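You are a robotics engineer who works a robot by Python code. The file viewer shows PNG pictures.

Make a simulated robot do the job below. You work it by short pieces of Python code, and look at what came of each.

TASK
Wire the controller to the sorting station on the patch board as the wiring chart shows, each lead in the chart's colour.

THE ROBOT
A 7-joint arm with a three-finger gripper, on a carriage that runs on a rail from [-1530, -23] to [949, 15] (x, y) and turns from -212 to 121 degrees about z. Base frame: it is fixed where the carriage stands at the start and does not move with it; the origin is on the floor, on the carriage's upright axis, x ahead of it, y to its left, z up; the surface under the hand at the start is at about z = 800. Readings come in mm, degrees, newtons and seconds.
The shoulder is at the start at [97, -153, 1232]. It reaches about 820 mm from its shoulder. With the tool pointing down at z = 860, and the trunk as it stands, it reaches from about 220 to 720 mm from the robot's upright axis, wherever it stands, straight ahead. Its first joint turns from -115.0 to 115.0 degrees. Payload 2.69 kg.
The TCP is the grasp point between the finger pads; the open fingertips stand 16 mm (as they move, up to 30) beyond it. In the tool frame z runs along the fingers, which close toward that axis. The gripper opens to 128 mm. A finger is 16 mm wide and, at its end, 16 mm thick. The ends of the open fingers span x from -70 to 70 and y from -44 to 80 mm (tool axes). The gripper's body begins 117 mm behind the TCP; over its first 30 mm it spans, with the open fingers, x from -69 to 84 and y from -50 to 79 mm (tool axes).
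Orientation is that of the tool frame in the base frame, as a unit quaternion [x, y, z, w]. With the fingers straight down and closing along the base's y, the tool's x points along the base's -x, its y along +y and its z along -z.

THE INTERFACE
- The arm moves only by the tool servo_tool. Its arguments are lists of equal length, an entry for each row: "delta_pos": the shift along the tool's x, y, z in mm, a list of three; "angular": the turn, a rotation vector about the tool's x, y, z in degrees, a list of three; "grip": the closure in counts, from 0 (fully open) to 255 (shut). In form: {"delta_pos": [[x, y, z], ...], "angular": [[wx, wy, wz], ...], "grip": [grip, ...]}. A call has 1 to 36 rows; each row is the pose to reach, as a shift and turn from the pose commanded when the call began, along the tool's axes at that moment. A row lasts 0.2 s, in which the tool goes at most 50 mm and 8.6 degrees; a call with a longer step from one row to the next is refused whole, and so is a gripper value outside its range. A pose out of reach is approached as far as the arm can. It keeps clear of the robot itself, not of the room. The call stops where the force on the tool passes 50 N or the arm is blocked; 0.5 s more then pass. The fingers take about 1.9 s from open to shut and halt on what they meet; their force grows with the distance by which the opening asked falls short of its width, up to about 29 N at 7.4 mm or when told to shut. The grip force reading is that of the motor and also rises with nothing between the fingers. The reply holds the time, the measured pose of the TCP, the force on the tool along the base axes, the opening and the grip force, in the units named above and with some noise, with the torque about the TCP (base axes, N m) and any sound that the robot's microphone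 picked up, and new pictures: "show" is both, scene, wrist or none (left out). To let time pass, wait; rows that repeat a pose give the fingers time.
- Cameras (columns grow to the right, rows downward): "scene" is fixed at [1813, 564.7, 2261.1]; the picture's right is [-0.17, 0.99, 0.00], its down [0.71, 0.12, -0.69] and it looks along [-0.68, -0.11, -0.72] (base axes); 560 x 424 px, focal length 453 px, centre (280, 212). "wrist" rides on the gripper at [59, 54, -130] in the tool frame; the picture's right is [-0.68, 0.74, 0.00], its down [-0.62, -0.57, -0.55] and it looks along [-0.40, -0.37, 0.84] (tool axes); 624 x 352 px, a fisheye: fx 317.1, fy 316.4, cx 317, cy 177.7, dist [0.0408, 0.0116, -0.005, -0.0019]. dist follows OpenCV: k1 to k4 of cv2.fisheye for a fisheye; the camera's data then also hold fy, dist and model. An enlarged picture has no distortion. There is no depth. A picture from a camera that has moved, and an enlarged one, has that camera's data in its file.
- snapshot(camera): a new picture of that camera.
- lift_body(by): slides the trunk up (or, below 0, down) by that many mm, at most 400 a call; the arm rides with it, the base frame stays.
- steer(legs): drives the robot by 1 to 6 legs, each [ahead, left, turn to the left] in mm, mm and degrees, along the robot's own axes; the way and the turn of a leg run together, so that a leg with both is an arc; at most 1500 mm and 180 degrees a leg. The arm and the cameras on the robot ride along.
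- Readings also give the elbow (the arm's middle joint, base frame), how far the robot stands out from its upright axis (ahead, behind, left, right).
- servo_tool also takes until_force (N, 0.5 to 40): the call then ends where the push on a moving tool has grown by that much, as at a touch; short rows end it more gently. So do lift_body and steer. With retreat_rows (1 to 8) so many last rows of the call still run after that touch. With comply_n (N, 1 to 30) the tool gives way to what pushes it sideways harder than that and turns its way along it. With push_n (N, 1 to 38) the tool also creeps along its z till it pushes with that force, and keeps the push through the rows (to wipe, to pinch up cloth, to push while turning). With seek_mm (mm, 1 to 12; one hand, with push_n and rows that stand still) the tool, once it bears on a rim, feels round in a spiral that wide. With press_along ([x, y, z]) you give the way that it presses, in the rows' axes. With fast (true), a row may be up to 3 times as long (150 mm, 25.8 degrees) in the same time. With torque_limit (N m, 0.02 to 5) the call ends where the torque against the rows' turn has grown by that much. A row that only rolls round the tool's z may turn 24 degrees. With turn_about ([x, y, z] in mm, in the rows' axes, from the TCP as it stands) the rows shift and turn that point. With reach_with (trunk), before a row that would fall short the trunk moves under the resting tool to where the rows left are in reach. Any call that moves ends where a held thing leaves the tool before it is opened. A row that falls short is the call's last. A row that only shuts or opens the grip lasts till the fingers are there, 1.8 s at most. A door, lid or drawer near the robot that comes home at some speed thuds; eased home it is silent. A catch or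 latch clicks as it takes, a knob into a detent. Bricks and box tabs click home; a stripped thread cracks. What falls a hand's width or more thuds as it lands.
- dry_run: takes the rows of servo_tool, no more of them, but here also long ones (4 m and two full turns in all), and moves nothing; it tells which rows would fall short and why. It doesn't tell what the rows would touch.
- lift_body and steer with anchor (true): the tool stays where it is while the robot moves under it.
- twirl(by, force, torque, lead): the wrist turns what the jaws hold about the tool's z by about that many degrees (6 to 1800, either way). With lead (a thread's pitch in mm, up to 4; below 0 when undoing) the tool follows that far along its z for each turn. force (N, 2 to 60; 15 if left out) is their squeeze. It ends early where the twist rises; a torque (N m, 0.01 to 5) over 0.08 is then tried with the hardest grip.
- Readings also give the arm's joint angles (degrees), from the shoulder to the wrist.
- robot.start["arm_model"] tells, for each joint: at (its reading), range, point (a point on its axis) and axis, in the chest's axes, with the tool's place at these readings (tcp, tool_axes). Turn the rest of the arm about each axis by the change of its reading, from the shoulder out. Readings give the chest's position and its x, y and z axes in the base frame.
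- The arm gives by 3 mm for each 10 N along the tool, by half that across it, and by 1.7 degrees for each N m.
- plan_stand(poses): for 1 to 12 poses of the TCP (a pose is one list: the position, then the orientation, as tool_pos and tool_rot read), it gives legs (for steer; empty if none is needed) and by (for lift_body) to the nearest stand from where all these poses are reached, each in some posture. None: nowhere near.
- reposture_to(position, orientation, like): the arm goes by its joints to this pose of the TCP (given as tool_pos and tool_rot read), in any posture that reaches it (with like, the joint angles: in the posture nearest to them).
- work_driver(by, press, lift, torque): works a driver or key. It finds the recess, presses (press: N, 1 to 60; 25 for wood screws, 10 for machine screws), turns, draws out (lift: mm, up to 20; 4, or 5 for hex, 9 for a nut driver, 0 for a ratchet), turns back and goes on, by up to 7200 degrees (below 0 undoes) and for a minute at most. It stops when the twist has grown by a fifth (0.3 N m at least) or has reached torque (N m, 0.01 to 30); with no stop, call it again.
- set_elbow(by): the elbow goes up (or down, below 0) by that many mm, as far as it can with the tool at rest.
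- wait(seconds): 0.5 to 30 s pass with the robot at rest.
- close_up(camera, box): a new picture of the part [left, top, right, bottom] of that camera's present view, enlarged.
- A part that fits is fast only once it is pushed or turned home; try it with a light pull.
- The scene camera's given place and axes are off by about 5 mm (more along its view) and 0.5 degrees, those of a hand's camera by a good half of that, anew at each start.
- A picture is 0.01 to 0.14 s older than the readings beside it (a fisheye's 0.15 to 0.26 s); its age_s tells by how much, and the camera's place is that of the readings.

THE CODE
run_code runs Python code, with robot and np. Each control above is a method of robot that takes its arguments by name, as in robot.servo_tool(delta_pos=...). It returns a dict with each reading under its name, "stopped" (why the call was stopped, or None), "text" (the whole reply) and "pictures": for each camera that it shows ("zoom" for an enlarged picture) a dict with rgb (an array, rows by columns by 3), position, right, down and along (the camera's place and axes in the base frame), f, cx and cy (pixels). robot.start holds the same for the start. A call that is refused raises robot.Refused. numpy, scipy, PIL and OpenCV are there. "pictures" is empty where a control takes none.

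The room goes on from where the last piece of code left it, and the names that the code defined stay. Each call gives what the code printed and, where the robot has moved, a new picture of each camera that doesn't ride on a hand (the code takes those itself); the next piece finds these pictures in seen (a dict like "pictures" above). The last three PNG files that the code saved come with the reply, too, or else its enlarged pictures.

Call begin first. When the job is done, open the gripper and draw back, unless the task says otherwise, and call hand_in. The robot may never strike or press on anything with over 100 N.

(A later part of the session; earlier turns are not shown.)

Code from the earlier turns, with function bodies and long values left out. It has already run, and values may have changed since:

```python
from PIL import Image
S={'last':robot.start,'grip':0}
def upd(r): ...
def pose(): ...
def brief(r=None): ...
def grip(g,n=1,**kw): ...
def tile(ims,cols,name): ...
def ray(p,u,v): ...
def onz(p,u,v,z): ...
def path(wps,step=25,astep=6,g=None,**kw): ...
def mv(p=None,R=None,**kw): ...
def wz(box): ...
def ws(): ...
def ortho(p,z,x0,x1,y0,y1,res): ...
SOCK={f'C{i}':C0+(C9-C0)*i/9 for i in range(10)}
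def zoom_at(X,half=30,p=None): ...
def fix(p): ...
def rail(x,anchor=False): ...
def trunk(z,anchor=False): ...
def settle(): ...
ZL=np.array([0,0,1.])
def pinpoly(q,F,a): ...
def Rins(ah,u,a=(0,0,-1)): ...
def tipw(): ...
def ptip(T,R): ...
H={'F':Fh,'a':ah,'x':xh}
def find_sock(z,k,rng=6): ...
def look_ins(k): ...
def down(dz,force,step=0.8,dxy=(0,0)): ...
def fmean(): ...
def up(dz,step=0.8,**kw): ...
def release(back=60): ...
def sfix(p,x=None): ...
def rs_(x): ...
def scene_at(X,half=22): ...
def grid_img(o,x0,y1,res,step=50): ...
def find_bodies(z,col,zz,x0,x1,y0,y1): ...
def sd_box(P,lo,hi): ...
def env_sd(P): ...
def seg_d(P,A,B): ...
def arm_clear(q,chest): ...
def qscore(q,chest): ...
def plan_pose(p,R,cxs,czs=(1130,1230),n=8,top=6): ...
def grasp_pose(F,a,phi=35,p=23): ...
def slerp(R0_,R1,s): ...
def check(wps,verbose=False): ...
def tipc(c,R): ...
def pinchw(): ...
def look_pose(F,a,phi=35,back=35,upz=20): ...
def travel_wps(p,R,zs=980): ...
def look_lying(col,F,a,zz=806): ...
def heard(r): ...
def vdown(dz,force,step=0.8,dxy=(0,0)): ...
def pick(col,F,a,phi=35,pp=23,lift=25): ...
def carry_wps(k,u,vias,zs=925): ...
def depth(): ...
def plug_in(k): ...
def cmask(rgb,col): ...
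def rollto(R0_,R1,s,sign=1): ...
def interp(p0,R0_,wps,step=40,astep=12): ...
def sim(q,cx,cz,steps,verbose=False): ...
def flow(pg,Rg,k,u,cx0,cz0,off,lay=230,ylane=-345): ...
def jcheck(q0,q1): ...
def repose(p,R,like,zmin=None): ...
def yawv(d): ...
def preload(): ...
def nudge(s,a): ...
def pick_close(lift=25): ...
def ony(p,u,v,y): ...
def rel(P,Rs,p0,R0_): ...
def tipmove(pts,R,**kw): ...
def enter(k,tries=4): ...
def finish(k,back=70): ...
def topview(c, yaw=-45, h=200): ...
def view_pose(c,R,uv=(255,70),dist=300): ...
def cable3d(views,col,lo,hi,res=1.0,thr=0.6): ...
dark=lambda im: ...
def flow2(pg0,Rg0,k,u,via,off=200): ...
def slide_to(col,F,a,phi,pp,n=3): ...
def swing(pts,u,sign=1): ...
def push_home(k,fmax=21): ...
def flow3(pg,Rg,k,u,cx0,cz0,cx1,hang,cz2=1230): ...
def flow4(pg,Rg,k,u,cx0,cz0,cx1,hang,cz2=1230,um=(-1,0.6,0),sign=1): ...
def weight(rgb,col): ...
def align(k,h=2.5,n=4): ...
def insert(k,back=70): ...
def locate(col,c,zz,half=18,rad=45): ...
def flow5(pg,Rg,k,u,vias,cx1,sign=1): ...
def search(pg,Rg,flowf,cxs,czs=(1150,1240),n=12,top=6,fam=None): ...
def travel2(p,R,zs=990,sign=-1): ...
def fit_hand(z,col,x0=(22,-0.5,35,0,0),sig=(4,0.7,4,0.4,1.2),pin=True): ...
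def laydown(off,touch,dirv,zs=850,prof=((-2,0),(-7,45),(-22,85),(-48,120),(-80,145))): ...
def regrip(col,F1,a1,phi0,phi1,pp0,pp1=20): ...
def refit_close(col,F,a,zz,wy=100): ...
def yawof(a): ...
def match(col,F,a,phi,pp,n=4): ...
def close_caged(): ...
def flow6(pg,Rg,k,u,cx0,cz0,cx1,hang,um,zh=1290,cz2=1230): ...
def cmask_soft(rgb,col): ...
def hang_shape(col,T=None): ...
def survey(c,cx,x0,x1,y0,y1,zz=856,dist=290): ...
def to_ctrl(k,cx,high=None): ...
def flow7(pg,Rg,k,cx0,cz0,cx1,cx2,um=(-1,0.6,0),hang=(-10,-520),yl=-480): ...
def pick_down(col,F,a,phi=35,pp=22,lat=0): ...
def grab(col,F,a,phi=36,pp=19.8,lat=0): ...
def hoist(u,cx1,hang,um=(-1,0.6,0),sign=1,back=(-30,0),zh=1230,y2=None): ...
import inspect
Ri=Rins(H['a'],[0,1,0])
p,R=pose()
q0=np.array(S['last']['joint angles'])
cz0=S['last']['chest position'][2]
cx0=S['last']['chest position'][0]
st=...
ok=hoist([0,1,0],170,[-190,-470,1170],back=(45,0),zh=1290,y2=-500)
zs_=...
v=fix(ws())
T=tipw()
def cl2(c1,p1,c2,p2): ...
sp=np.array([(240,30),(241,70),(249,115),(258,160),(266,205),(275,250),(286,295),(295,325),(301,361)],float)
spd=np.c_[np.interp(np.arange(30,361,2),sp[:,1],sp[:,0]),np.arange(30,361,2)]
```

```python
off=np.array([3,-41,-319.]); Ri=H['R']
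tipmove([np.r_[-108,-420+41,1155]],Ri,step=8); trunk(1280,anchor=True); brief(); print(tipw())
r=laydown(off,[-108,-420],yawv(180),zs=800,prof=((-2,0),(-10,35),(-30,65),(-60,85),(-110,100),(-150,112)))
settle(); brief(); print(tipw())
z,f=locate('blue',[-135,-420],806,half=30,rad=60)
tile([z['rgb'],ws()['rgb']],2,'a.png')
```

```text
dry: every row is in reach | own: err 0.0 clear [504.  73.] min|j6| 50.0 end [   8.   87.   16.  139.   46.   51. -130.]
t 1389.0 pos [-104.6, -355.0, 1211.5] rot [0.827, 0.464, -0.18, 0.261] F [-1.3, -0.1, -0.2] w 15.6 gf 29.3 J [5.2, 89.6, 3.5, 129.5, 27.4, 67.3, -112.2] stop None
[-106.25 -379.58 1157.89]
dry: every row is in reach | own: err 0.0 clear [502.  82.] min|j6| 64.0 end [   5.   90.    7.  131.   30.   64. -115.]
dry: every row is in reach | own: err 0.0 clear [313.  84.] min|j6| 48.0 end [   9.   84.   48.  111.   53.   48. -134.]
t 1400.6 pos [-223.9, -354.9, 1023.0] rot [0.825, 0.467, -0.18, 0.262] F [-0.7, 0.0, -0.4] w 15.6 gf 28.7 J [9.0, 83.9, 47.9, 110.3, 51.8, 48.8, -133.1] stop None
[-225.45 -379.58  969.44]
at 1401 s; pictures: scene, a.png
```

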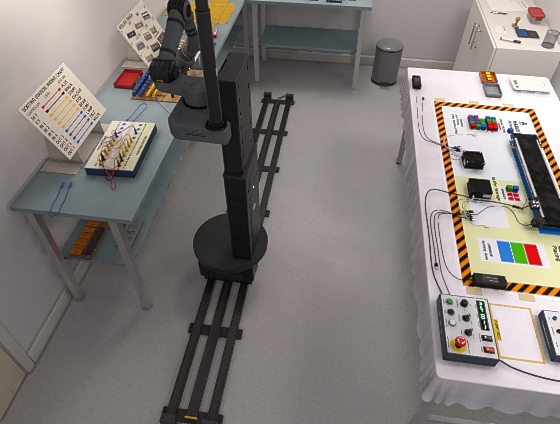

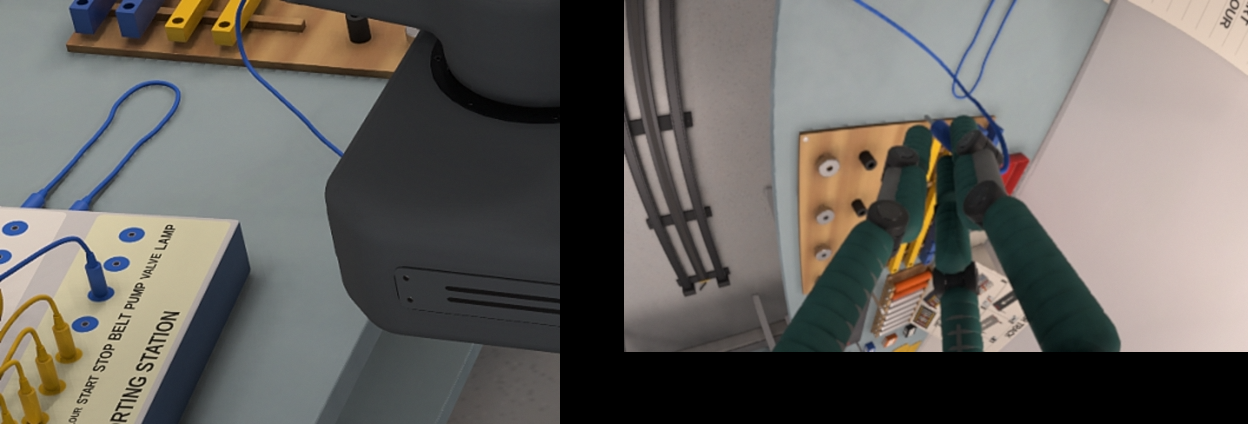

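```python
v=fix(ws()); T=tipw()
sp=np.array([(243,0),(240,30),(244,55),(262,80),(290,108),(320,136),(342,155)],float)
spd=np.c_[np.interp(np.arange(0,156,1),sp[:,1],sp[:,0]),np.arange(0,156,1)]
for wp in [(345,98),(333,82),(315,58),(290,37),(260,18),(232,1)]:
    b=min((cl2(v,wp,z,s) for s in spd),key=lambda t:t[1]); print(wp,(b[0]).round(0),round(b[1],1), onz(v,*wp,802).round(0) if True else '')
Image.fromarray(wz([150,0,400,200])['rgb']).save('a.png')
```

```text
(345, 98) [-236. -460.  928.] 0.1 [-302. -598.  802.]
(333, 82) [-233. -466.  900.] 0.2 [-276. -562.  802.]
(315, 58) [-217. -452.  879.] 0.4 [-243. -517.  802.]
(290, 37) [-203. -428.  863.] 0.3 [-220. -470.  802.]
(260, 18) [-193. -402.  845.] 0.4 [-202. -425.  802.]
(232, 1) [-182. -377.  833.] 2.6 [-187. -389.  802.]
at 1401 s; pictures: a.png
```

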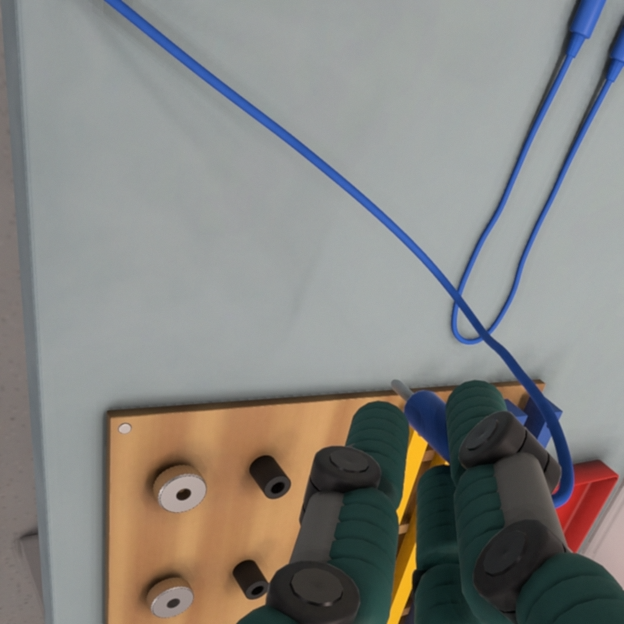

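```python
tipmove([[-215,-440,975],[-195,-470,975]],Ri,step=6); trunk(1200,anchor=True); settle(); brief()
z=scene_at([-150,-400,806],30); tile([z['rgb'],ws()['rgb']],2,'a.png')
```

```text
dry: every row is in reach | own: err 0.0 clear [310. 192.] min|j6| 43.0 end [  -1.   80.   47.  110.   63.   43. -127.]
t 1407.2 pos [-192.3, -446.0, 1027.6] rot [0.826, 0.467, -0.181, 0.26] F [0.2, -0.3, 0.0] w 15.6 gf 28.7 J [1.9, 76.3, 33.2, 112.0, 48.4, 48.2, -110.8] stop None
at 1407 s; pictures: scene, a.png
```

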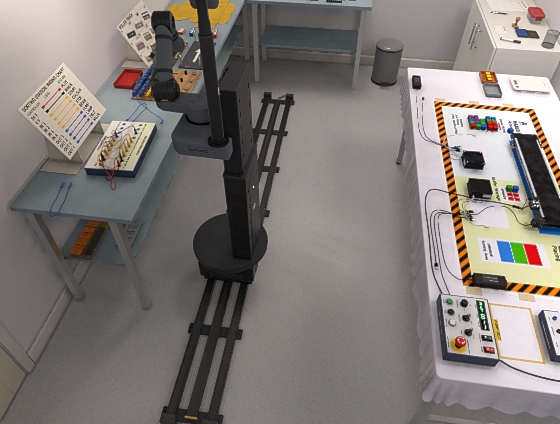

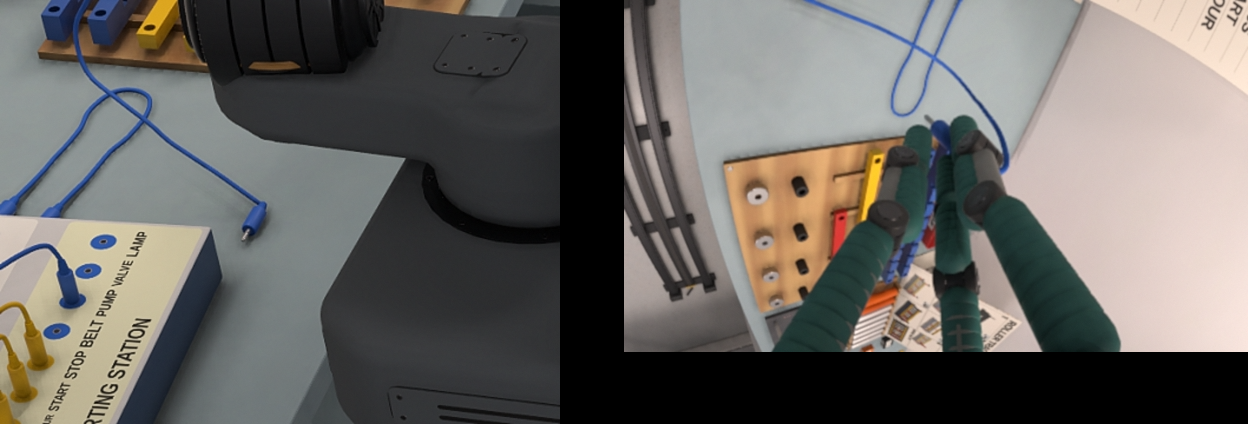

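```python
z,f=locate('blue',[-140,-410],806,half=20,rad=50)
rail(90); print(tipw())
tipmove([[-320,-430,975],[-320,-400,945],[-305,-395,915]],Ri,step=6); settle(); brief()
z,f=locate('blue',[-150,-400],806,half=32,rad=70); tile([z['rgb'],ws()['rgb']],2,'a.png')
```

```text
blue centre,yaw [-137.47 -416.62    4.52] q 0.64 0.61
[-276.17 -471.45  973.68]
dry: every row is in reach | own: err 0.0 clear [239. 188.] min|j6| 50.0 end [   8.   83.   43.  111.   49.   50. -127.]
t 1414.9 pos [-304.5, -370.5, 968.1] rot [0.826, 0.466, -0.181, 0.261] F [-0.3, -0.3, 0.1] w 15.6 gf 29.1 J [7.0, 83.6, 43.5, 110.2, 48.9, 49.9, -127.0] stop None
blue centre,yaw [-138.46 -394.68    5.97] q 0.56 0.52
at 1415 s; pictures: scene, a.png
```

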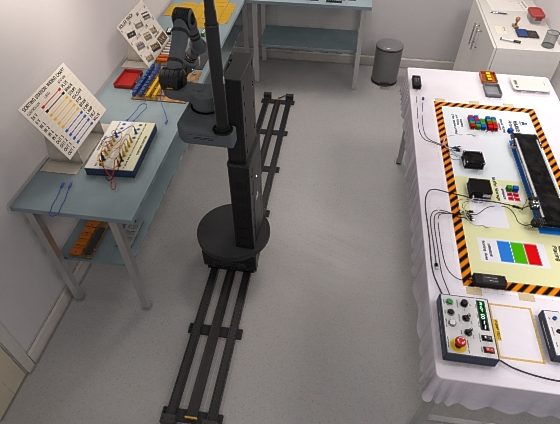

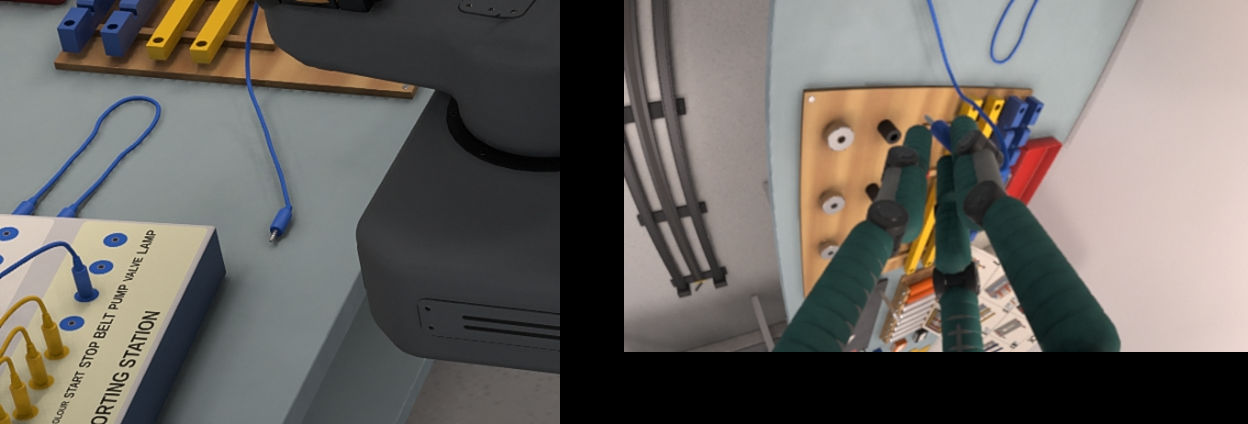

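```python
tipmove([[-280,-430,893],[-240,-485,890]],Ri,step=6); settle()
z,f=locate('blue',[-150,-400],806,half=32,rad=70)
rail(255); settle(); brief(); print(tipw(),SOCK['S9'])
z2,f=locate('blue',[-150,-400],806,half=32,rad=70); tile([z['rgb'],z2['rgb'],ws()['rgb']],2,'a.png')
```

```text
dry: every row is in reach | own: err 0.0 clear [215. 189.] min|j6| 41.0 end [ -10.   85.   47.  113.   69.   41. -130.]
blue centre,yaw [-143.76 -400.27 -168.31] q 0.6 0.58
t 1423.9 pos [-79.7, -459.7, 945.0] rot [0.826, 0.466, -0.18, 0.261] F [0.4, -0.1, -0.7] w 15.6 gf 28.8 J [-10.4, 86.0, 46.5, 112.5, 68.4, 41.3, -128.8] stop None
[ -81.32 -484.28  891.39] [ -33.39 -489.19  849.6 ]
at 1424 s; pictures: scene, a.png
```

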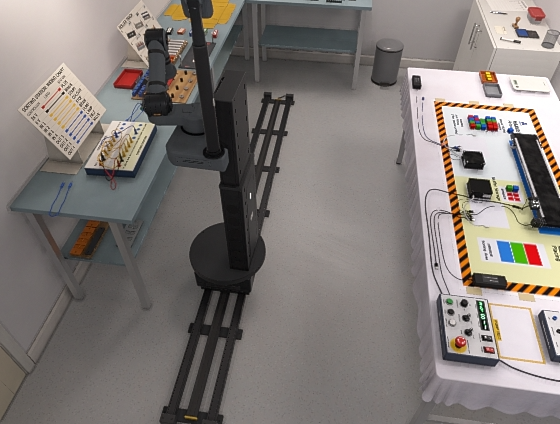

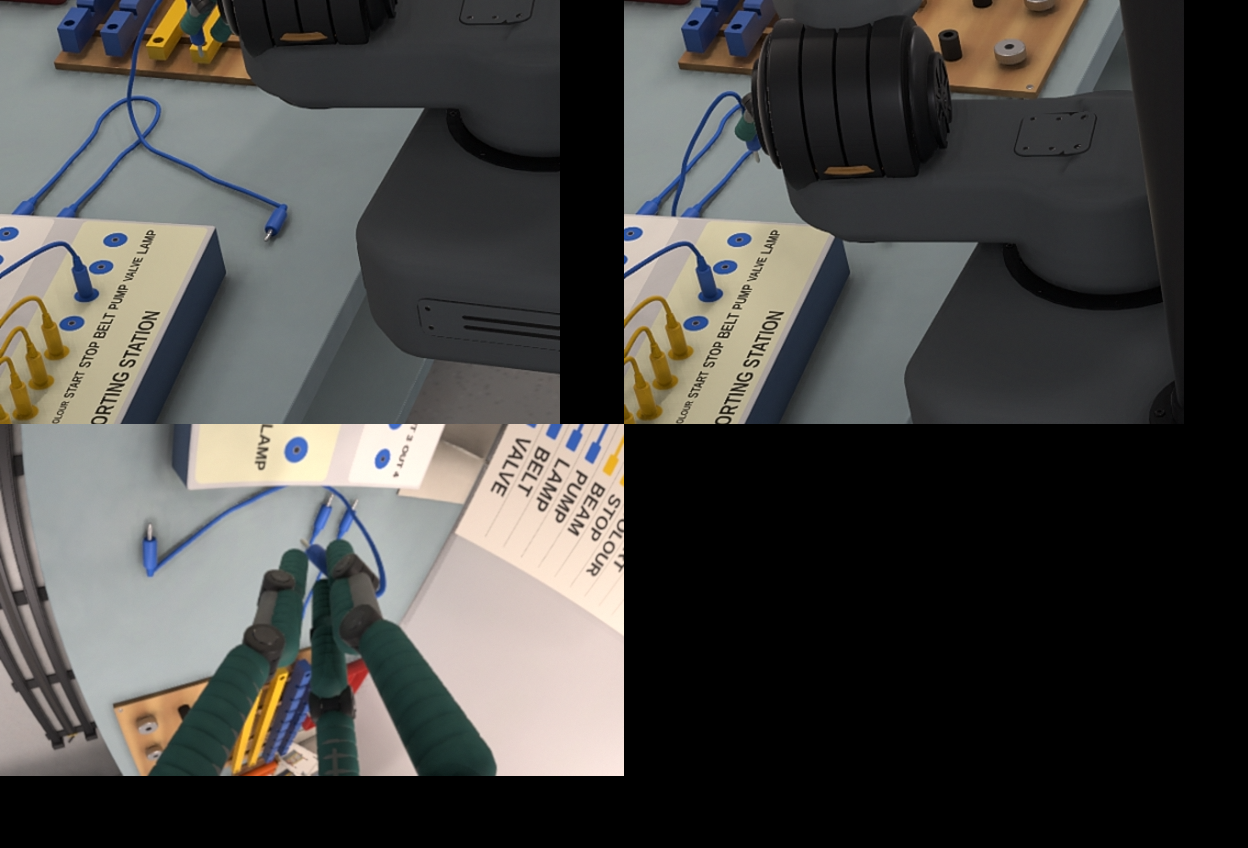

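```python
K=SOCK['S9']; rail(280)
r=tipmove([K+[-8,0,30],K+[0,0,9]],Ri,step=7); settle(); brief()
Image.fromarray(ws()['rgb']).save('c.png')
ok=insert('S9'); print(ok)
Image.fromarray(ws()['rgb']).save('b.png')
```

```text
dry: every row is in reach | own: err 0.0 clear [197. 185.] min|j6| 40.0 end [ -16.   90.   53.  111.   76.   40. -136.]
t 1427.3 pos [-32.0, -465.5, 912.4] rot [0.826, 0.466, -0.179, 0.262] F [-1.1, -0.4, 0.6] w 15.6 gf 28.7 J [-16.8, 90.8, 52.5, 110.7, 76.2, 40.1, -135.8] stop None
S9 tip-sock [-1.07  0.54  8.64] q 0.62 sock dev [-1.  -0.8  0. ] cam-read [-1.8  0.6 -0.5] axis [ 0.  0. -1.]
S9 tip-sock [-1.   -0.42  2.26] q 0.6 sock dev [-0.4 -1.4  0. ] cam-read [-1.3  0.3  0.8] axis [ 0. -0. -1.]
S9 tip-sock [-0.79  0.89  3.79] q 0.61 sock dev [-0.6 -1.5  0. ] cam-read [-0.4 -0.2 -0.9] axis [ 0.  0. -1.]
S9 tip-sock [1.05 1.38 4.01] q 0.49 sock dev [-0.8 -2.7  0. ] cam-read [-0.8 -0.7  2. ] axis [-0. -0. -1.]
not aligned
False
at 1431 s; pictures: scene, c.png, b.png
```

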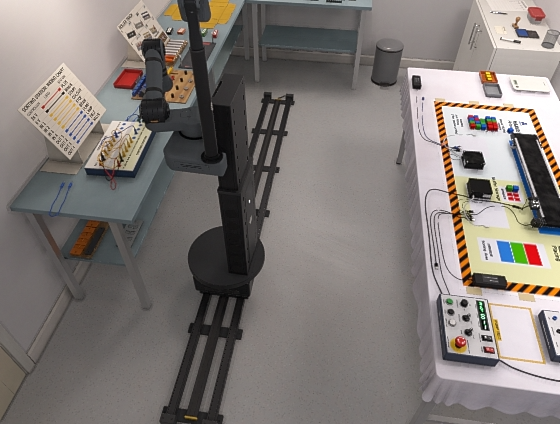

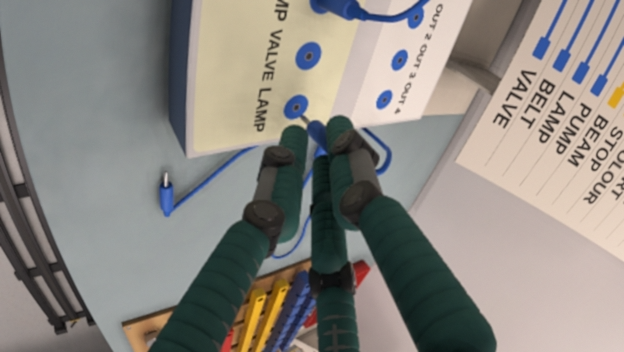

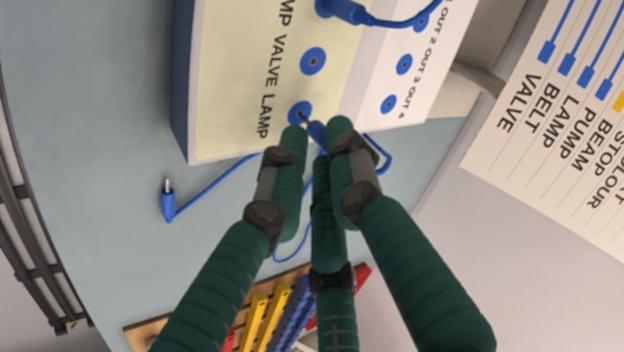

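```python
upd(robot.wait(seconds=1)); d,q,im=look_ins('S9'); Image.fromarray(im).save('a.png'); brief()
```

```text
S9 tip-sock [1.07 1.18 4.01] q 0.5 sock dev [-0.9 -2.5  0. ] cam-read [-0.9 -0.7  2. ] axis [-0. -0. -1.]
t 1432.4 pos [-30.6, -465.2, 905.2] rot [0.826, 0.466, -0.179, 0.262] F [0.8, -0.2, 0.4] w 15.6 gf 29.0 J [-17.5, 91.3, 53.7, 110.0, 77.1, 40.0, -136.7] stop None
at 1432 s; pictures: scene, a.png
```

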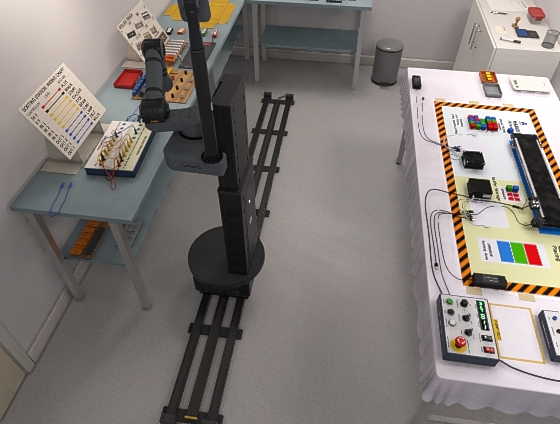

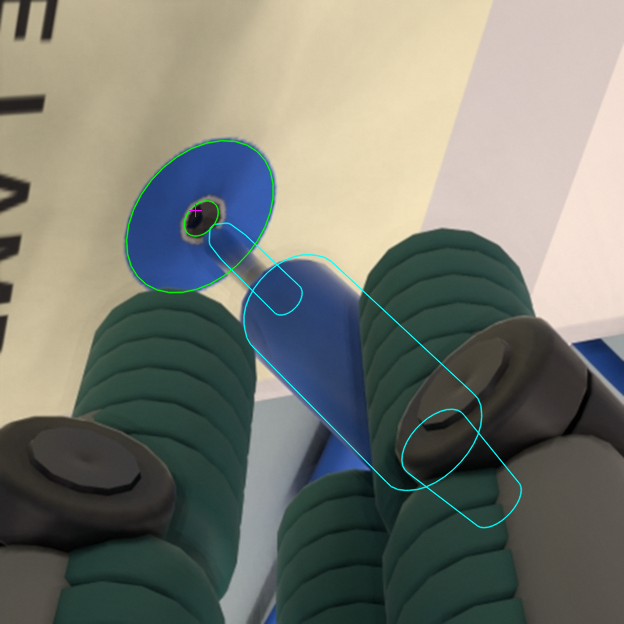

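```python
ok=insert('S9'); print(ok)
Image.fromarray(ws()['rgb']).save('b.png')
```

```text
S9 tip-sock [1.05 1.18 4.01] q 0.5 sock dev [-0.8 -2.5  0. ] cam-read [-0.8 -0.7  2. ] axis [-0. -0. -1.]
S9 tip-sock [ 0.15 -1.2   0.19] q 0.49 sock dev [-0.4 -0.6  0. ] cam-read [-0.5 -0.4  0.6] axis [ 0. -0. -1.]
S9 tip-sock [0.33 0.14 3.77] q 0.57 sock dev [ 0.2 -1.5  0. ] cam-read [-0.4 -1.  -0.4] axis [ 0. -0. -1.]
enter depth -6.8 F [-1.5, -0.6, 2.3] free []
 push depth -7.8 F [2.1 0.2 7.5] []
 push depth -11.3 F [1.2 0.8 8.7] []
 push depth -13.2 F [0.5 0.7 9.5] ['heard: snap']
 seat depth -13.3 F [ 2.7 -0.2 16.9] []
 eased -13.2 [-0.1 -0.6  7.5]
S9 tip-sock [  0.46  -0.19 -13.09] q 0.24 sock dev [-1.  -1.6  0. ] cam-read [-1.8 -0.5  0.2] axis [-0.   -0.01 -1.  ]
open F [0.1, 0.0, -0.1] 20.6
t 1453.0 pos [-25.9, -421.8, 954.6] rot [0.826, 0.464, -0.18, 0.265] F [0.4, -0.5, 0.4] w 25.2 gf 0.0 J [-14.8, 95.9, 43.3, 117.9, 66.3, 43.4, -133.6] stop None
True
at 1453 s; pictures: scene, a.png, b.png
```

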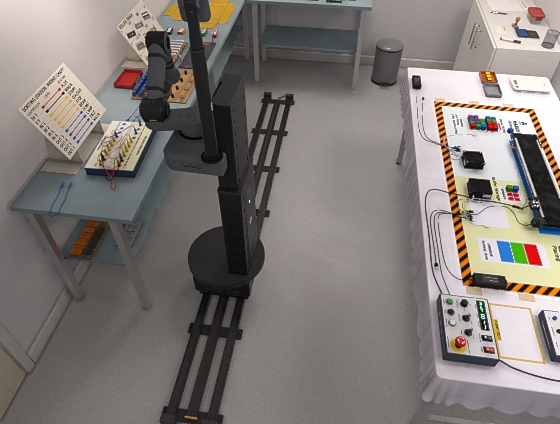

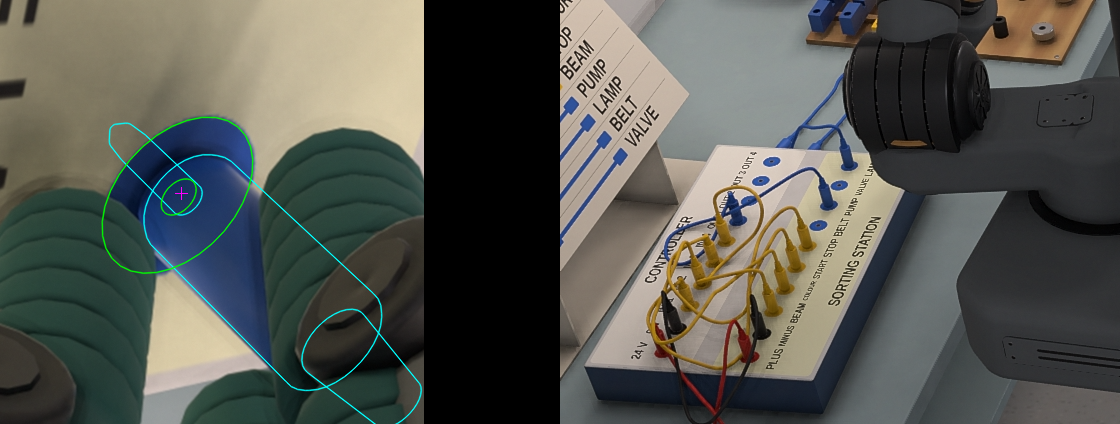

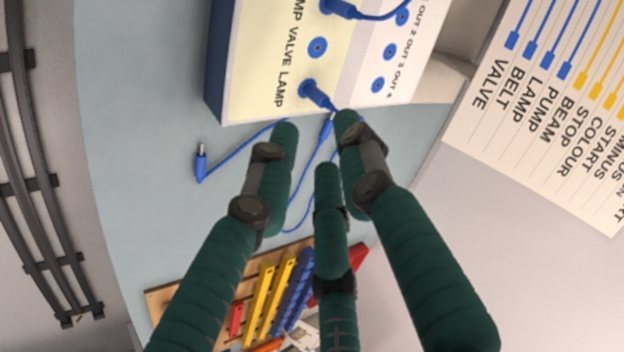

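```python
p,R=pose(); mv(p+[0,-20,70],R); rail(130); settle(); brief()
v=ws(); vf=fix(v)
o=grid_img(ortho(vf,804,-330,30,-660,-300,0.6),-330,-300,0.6,50)
z=fix(zoom_at([-135,-385,806],50,v)); f=find_bodies(z,'blue',806,-190,-80,-440,-330)
zs_=scene_at([-100,-480,820],28)
tile([o,zs_['rgb']],2,'a.png'); Image.fromarray(z['rgb']).save('b.png')
```

```text
t 1456.4 pos [-177.9, -444.0, 1024.9] rot [0.827, 0.463, -0.182, 0.264] F [0.0, 0.4, 0.2] w 25.2 gf 0.0 J [-10.5, 88.1, 30.1, 120.1, 55.2, 45.8, -117.0] stop None
Traceback (most recent call last):
  File "code158", line 4, in <module>
    z=fix(zoom_at([-135,-385,806],50,v)); f=find_bodies(z,'blue',806,-190,-80,-440,-330)
  File "code14", line 6, in fix
    Rt=camR(p)@RCT.T; q=dict(p)
       ~~~~^^^
  File "code11", line 3, in camR
    def camR(p): return np.c_[p['right'],p['down'],p['along']]
                              ~^^^^^^^^^
TypeError: 'NoneType' object is not subscriptable
at 1456 s; pictures: scene
```

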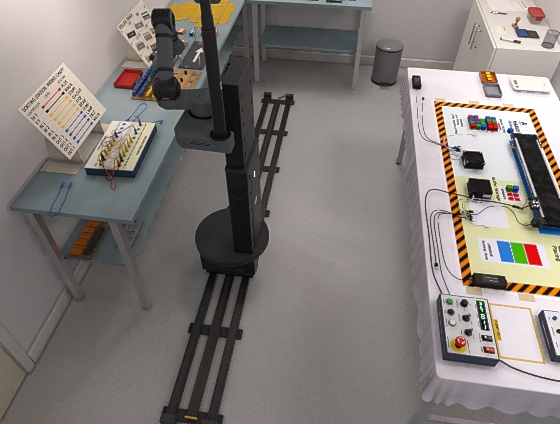

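```python
z,f=locate('blue',[-135,-385],806,half=20,rad=50)
zs_=scene_at([-100,-480,820],28); tile([z['rgb'],zs_['rgb']],2,'a.png')
Fp,ap=f[0][:2]
if ap[0]<0: Fp=Fp-26*ap; ap=-ap
print(Fp,ap)
pg,Rg=grasp_pose(Fp,ap,35,20)
res=search(pg,Rg,lambda cx0,cz0: flow5(pg,Rg,'C7',[-1,0,0],[SOCK['C7'][0]+150-(170-cx0),-550,1030],170),[-150,-80,0,60],czs=(1200,1260),fam=-1,top=8)
```

```text
blue centre,yaw [-136.83 -420.74    4.25] q 0.67 0.62
[-123.87 -419.78  806.  ] [1.   0.07 0.  ]
23 0 1260 [  63.  -22.   96.   63. -117.  -84. -110.] [  39.   -8.   73.   75. -121.  -66.   78.]
23 -150 1200 [  75.  -59.   79.   95.  -95.  -67. -125.] [  44.  -15.   64.   80. -121.  -70.   84.]
23 -80 1260 [  70.  -42.   92.   77. -107.  -72. -120.] [  41.  -11.   74.   75. -121.  -66.   79.]
23 -80 1200 [  66.  -36.   80.   92. -108.  -70. -123.] [  40.   -9.   64.   81. -121.  -70.   83.]
23 0 1200 [  73.  -36.   85.   73. -115.  -84. -108.] [  44.  -15.   64.   80. -121.  -70.   84.]
23 0 1260 [  55.  -12.   95.   66. -120.  -82. -113.] [  36.   -4.   73.   76. -122.  -66.   77.]
23 -150 1260 [  37.   -4.   90.   98. -105.  -60. -142.] [  33.    0.   73.   76. -122.  -67.   77.]
23 -80 1200 [  83.  -58.   82.   81. -105.  -75. -113.] [  48.  -19.   64.   79. -120.  -70.   85.]
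at 1456 s; pictures: a.png
```

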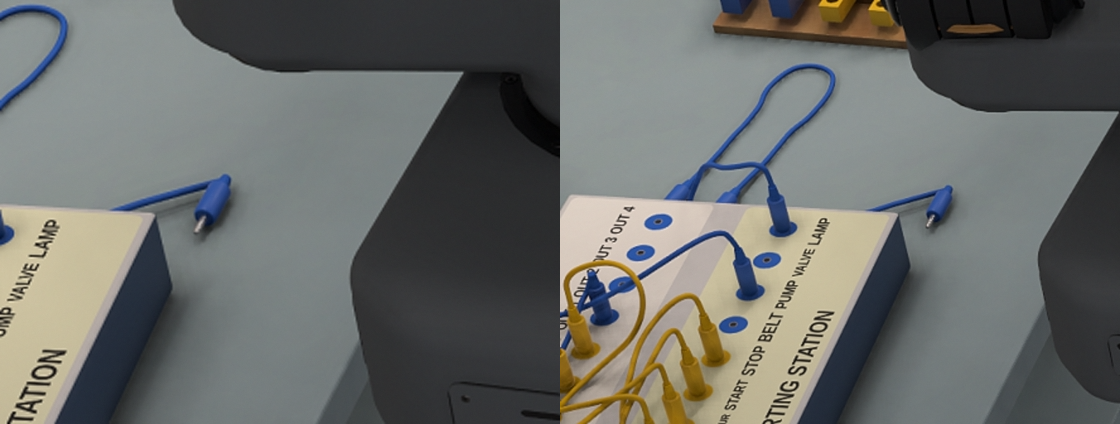

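```python
p,R=pose(); mv(p+[0,0,40],R); rail(-20); trunk(1230); brief()
lp,Rg=look_pose(Fp,ap,35)
ok=repose(lp+[0,0,200],Rg,[55,-15,70,90,-115,-78,-115],zmin=930); print(ok)
if ok:
    w=[(lp+[0,0,75],Rg)]
    if check(w): path(w,step=15,g=210)
    settle(); v=ws(); vf=fix(v)
    o=grid_img(ortho(vf,803,-300,0,-650,-350,0.5),-300,-350,0.5,50)
    tile([o,v['rgb']],2,'a.png')
```

```text
t 1460.2 pos [-325.8, -447.2, 1096.0] rot [0.826, 0.464, -0.181, 0.265] F [0.4, -0.6, 0.6] w 25.2 gf 0.2 J [-6.6, 84.3, 22.3, 120.5, 46.4, 49.8, -108.1] stop None
repose [  55.  -13.   51.   95. -116.  -99.  -97.] 0.0 clear(env,zmin,arm,self) [126. 991. 258. 165.]
t 1464.6 pos [-201.0, -425.7, 1048.9] rot [0.864, -0.2, 0.443, -0.135] F [-0.3, -0.2, -0.2] w 25.2 gf 0.1 J [53.2, -10.3, 51.2, 95.0, -116.2, -99.0, -97.7] stop None
True
dry: every row is in reach | own: err 0.0 clear [133. 188.] min|j6| 86.0 end [  53.  -11.   72.   86. -120.  -86. -109.]
at 1467 s; pictures: scene, a.png
```

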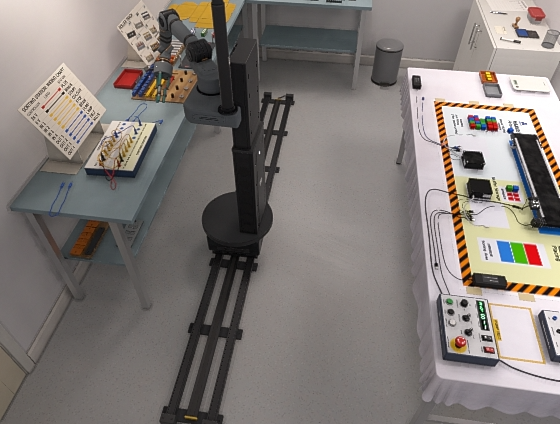

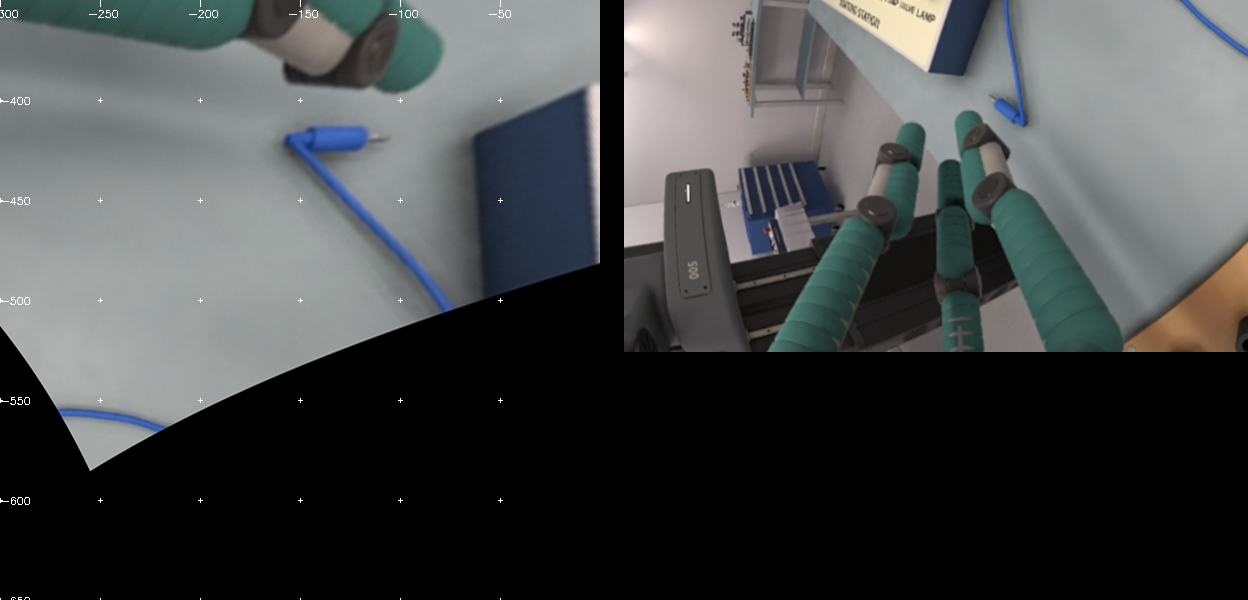

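```python
Fp=np.array([-117.5,-418.7,806]); ap=yawv(2); lp,Rg=look_pose(Fp,ap,35)
w=[(lp,Rg)]
if check(w): path(w,step=12,g=210)
F_,a_,q,im=look_lying('blue',Fp,ap,806); Image.fromarray(im).save('a.png')
```

```text
dry: every row is in reach | own: err 0.0 clear [ 58. 216.] min|j6| 81.0 end [  53.  -10.   85.   78. -120.  -81. -114.]
lying [-134.97 -420.3     2.56] q 0.66 moved [-4.5 -1.   0. ]
at 1470 s; pictures: scene, a.png
```

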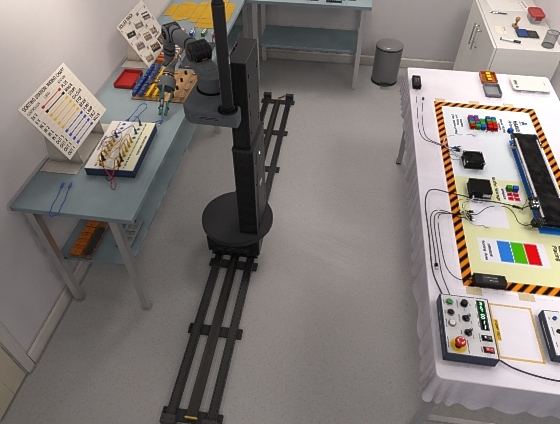

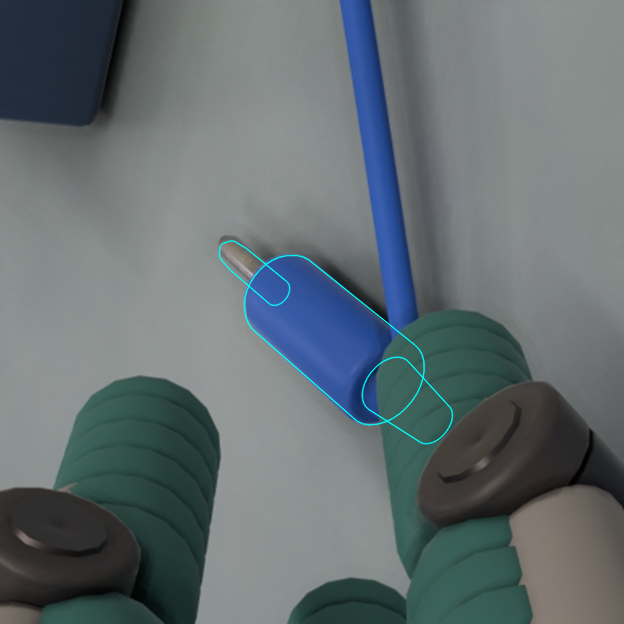

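```python
Lh=np.cross(ZL,a_)
pg,Rg=grasp_pose(F_,a_,35,19); 
path([(pg-Lh*4+[0,0,24],Rg)],step=10,g=188)
mv(pg-Lh*4+[0,0,16],Rg,step=4,until_force=5)
F2,a2,q,z,im0=refit_close('blue',F_,a_,806); pg2,_=grasp_pose(F2,a_,35,19); d=pg2-Lh*4-z['tcp']; print(q,d.round(1),S['last']['grip_width'])
p,R=pose(); mv(p+[d[0],d[1],-4],Rg,step=3,until_force=4)
F2,a2,q,z,im1=refit_close('blue',F2,a_,806); pg2,_=grasp_pose(F2,a_,35,19); d=pg2-Lh*4-z['tcp']; print(q,d.round(1))
tile([im0,im1],2,'a.png'); brief()
```

```text
0.9608185 [ -1.5  -1.  -15.8] 33.0
0.93789124 [ -0.6  -0.9 -11.3]
t 1473.9 pos [-161.2, -426.1, 840.5] rot [0.861, -0.211, 0.444, -0.13] F [-0.2, -0.3, 0.4] w 33.0 gf 0.0 J [51.6, -11.7, 84.7, 83.2, -117.6, -75.3, -119.1] stop None
at 1474 s; pictures: scene, a.png
```

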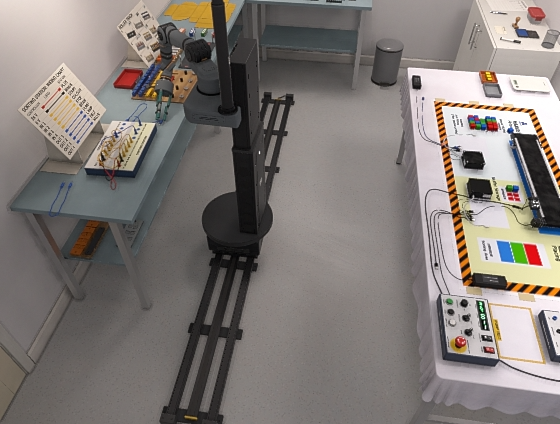

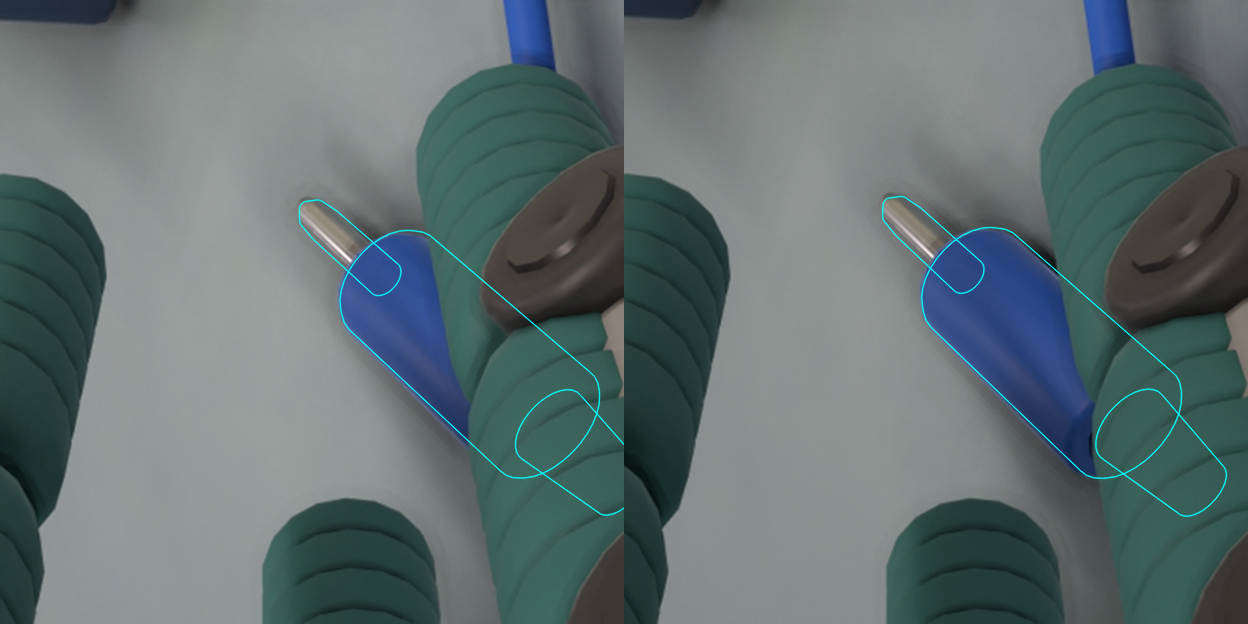

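```python
r=vdown(10,3.5,0.8,dxy=d[:2]); print(bool(r['stopped']),fmean())
F2,a2,q,z,im0=refit_close('blue',F2,a_,806); pg2,_=grasp_pose(F2,a_,35,19); d=pg2-z['tcp']; print(q,'along',round(d@a_,1),'lat',round(d@Lh,1),'dz',round(d[2],1), pose()[0][2]-pg[2])
tile([im0,wz([230,0,430,200])['rgb']],2,'a.png')
```

```text
True [0.21 0.59 0.37]
0.88025326 along 0.7 lat 4.9 dz -4.3 3.79131946314169
at 1478 s; pictures: scene, a.png
```

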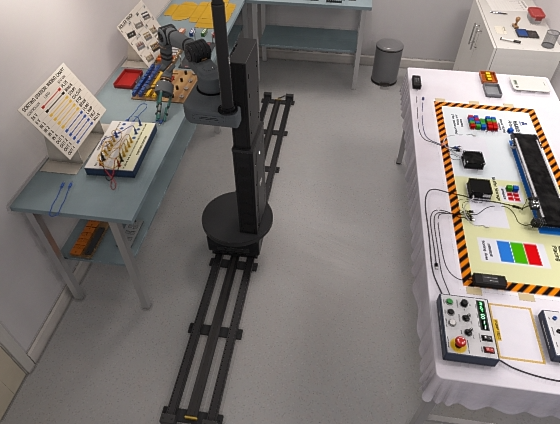

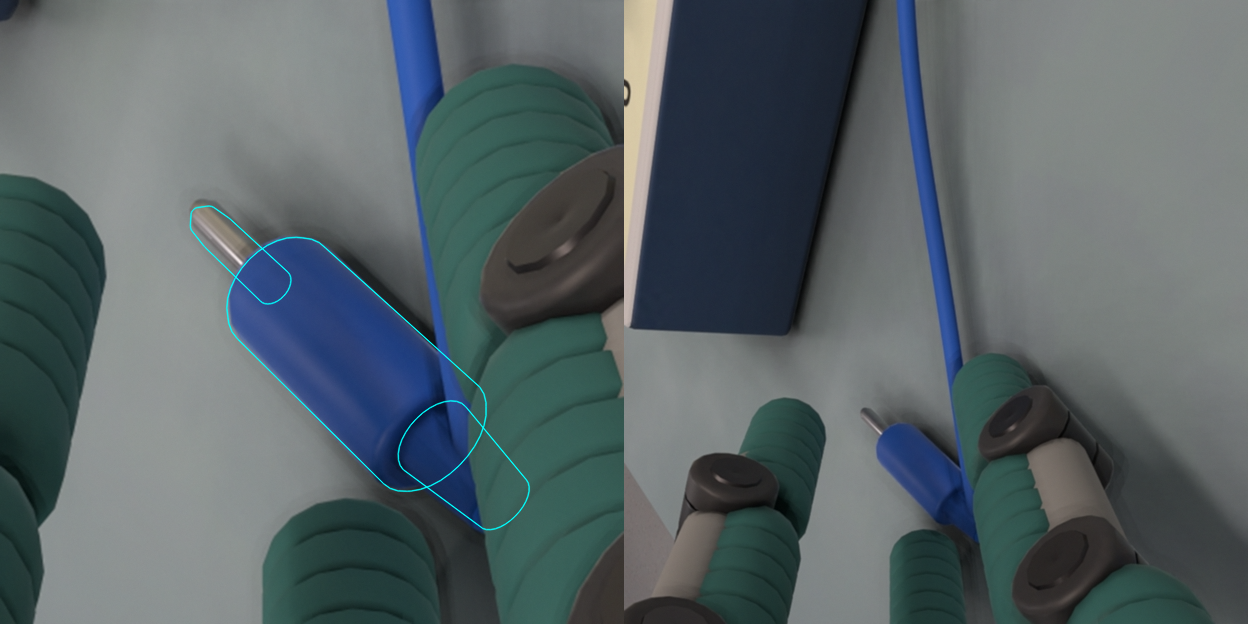

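```python
ims=[]
for g in (199,210):
    p,R=pose(); mv(p+Lh*1.8+[0,0,0.3],Rg,step=2); grip(g,2); r=vdown(3,3,0.6); 
    F2,a2,q,z,im0=refit_close('blue',F2,a_,806,0.3); pg2,_=grasp_pose(F2,a2,35,19.5); d=pg2-z['tcp']; print(g,bool(r['stopped']),round(q,2),'along',round(d@a2,1),'lat',round(d@Lh,1),'dz',round(d[2],1),'yaw',round(yawof(a2),1)); ims.append(im0)
tile(ims,2,'a.png')
```

```text
199 True 0.92 along 0.3 lat 4.0 dz -2.8 yaw 1.2
210 True 0.93 along 2.6 lat 3.2 dz -1.8 yaw -3.9
at 1485 s; pictures: scene, a.png
```

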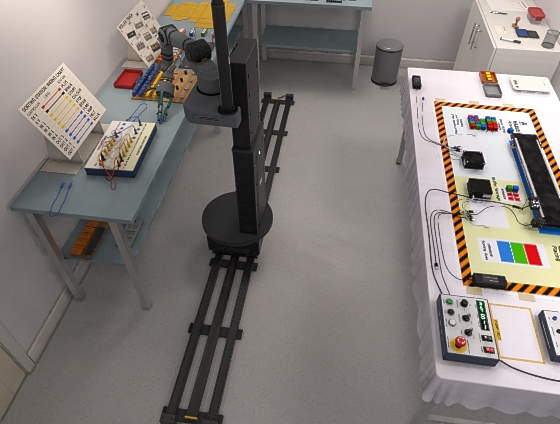

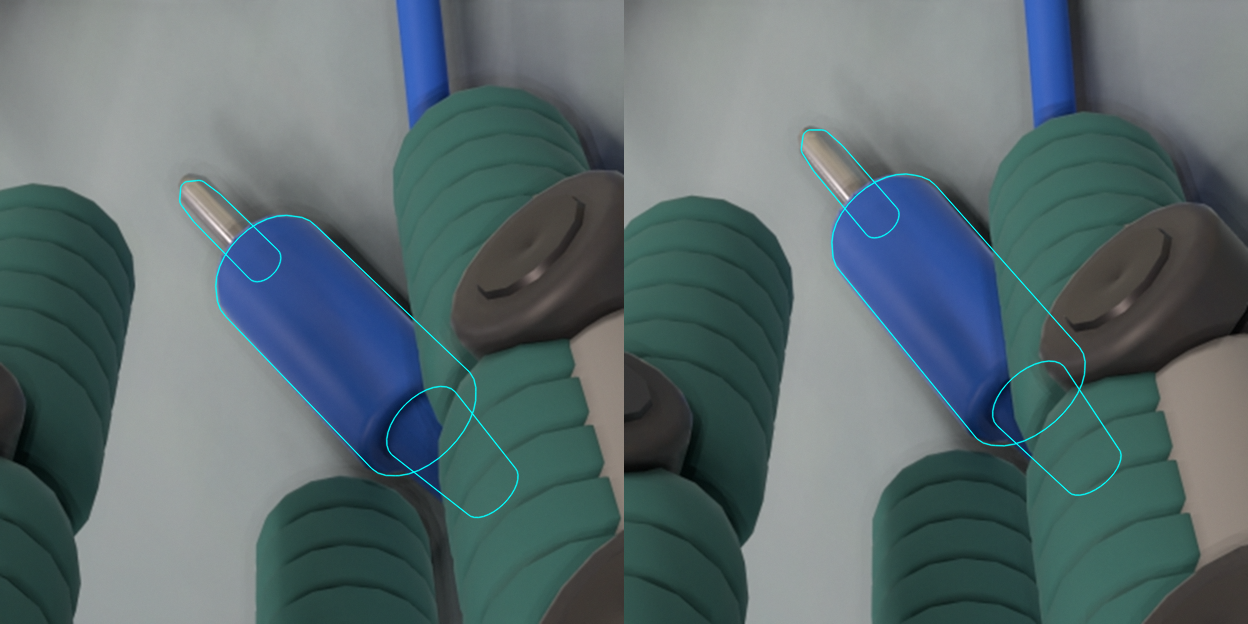

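```python
p,R=pose(); mv(p-Lh*1.5+[0,0,1.5],R,step=2); grip(203,2); p,R=pose(); mv(p-a_*12+[0,0,16],R,step=4)
F_,a_,q,im=look_lying('blue',F2,a2,806)
v=fix(ws()); o=grid_img(ortho(v,804,-190,-40,-520,-370,0.25),-190,-370,0.25,25)
tile([im,o],2,'a.png'); print(F_,a_)
```

```text
code18:43: RuntimeWarning: invalid value encountered in scalar divide
  F,a=par(best.x); q=-best.fun/rend(W.shape,sil(z,F,a)).sum()
lying [-201.79 -386.04  -35.88] q nan moved [-70.4  28.3   0. ]
[-191.25 -393.65  806.  ] [ 0.81 -0.59  0.  ]
at 1488 s; pictures: scene, a.png
```

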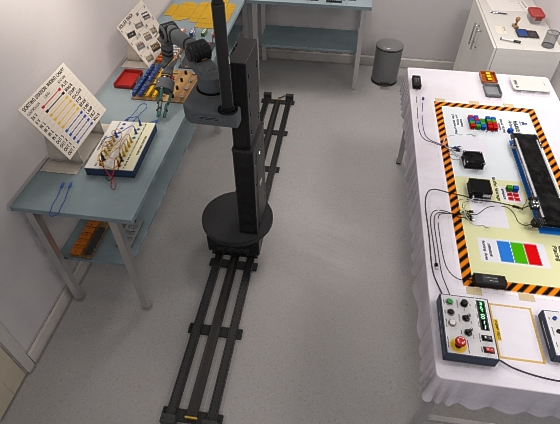

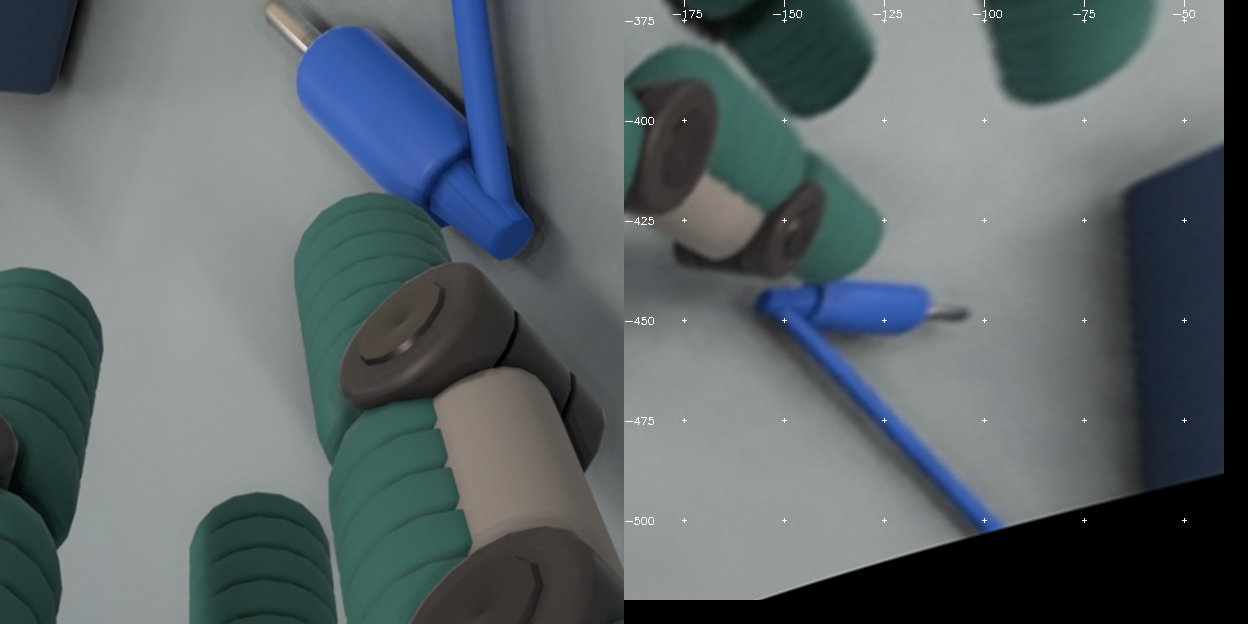

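```python
Fp=np.array([-116.5,-446,806]); ap=yawv(-3); lp,Rg=look_pose(Fp,ap,42,back=22,upz=22)
p,R=pose(); w=[(p+[0,0,8],R),(lp,Rg)]
if check(w): path(w,step=8,g=212)
upd(robot.wait(seconds=1.5))
F_,a_,q,im=look_lying('blue',Fp,ap,806); Image.fromarray(im).save('a.png'); print(F_,a_)
```

```text
dry: every row is in reach | own: err 0.1 clear [ 66. 211.] min|j6| 65.0 end [  52.  -13.   77.   92. -117.  -65. -122.]
lying [-134.58 -449.9    11.92] q 0.36 moved [-5.4 -1.2  0. ]
[-121.86 -447.21  806.  ] [0.98 0.21 0.  ]
at 1491 s; pictures: scene, a.png
```

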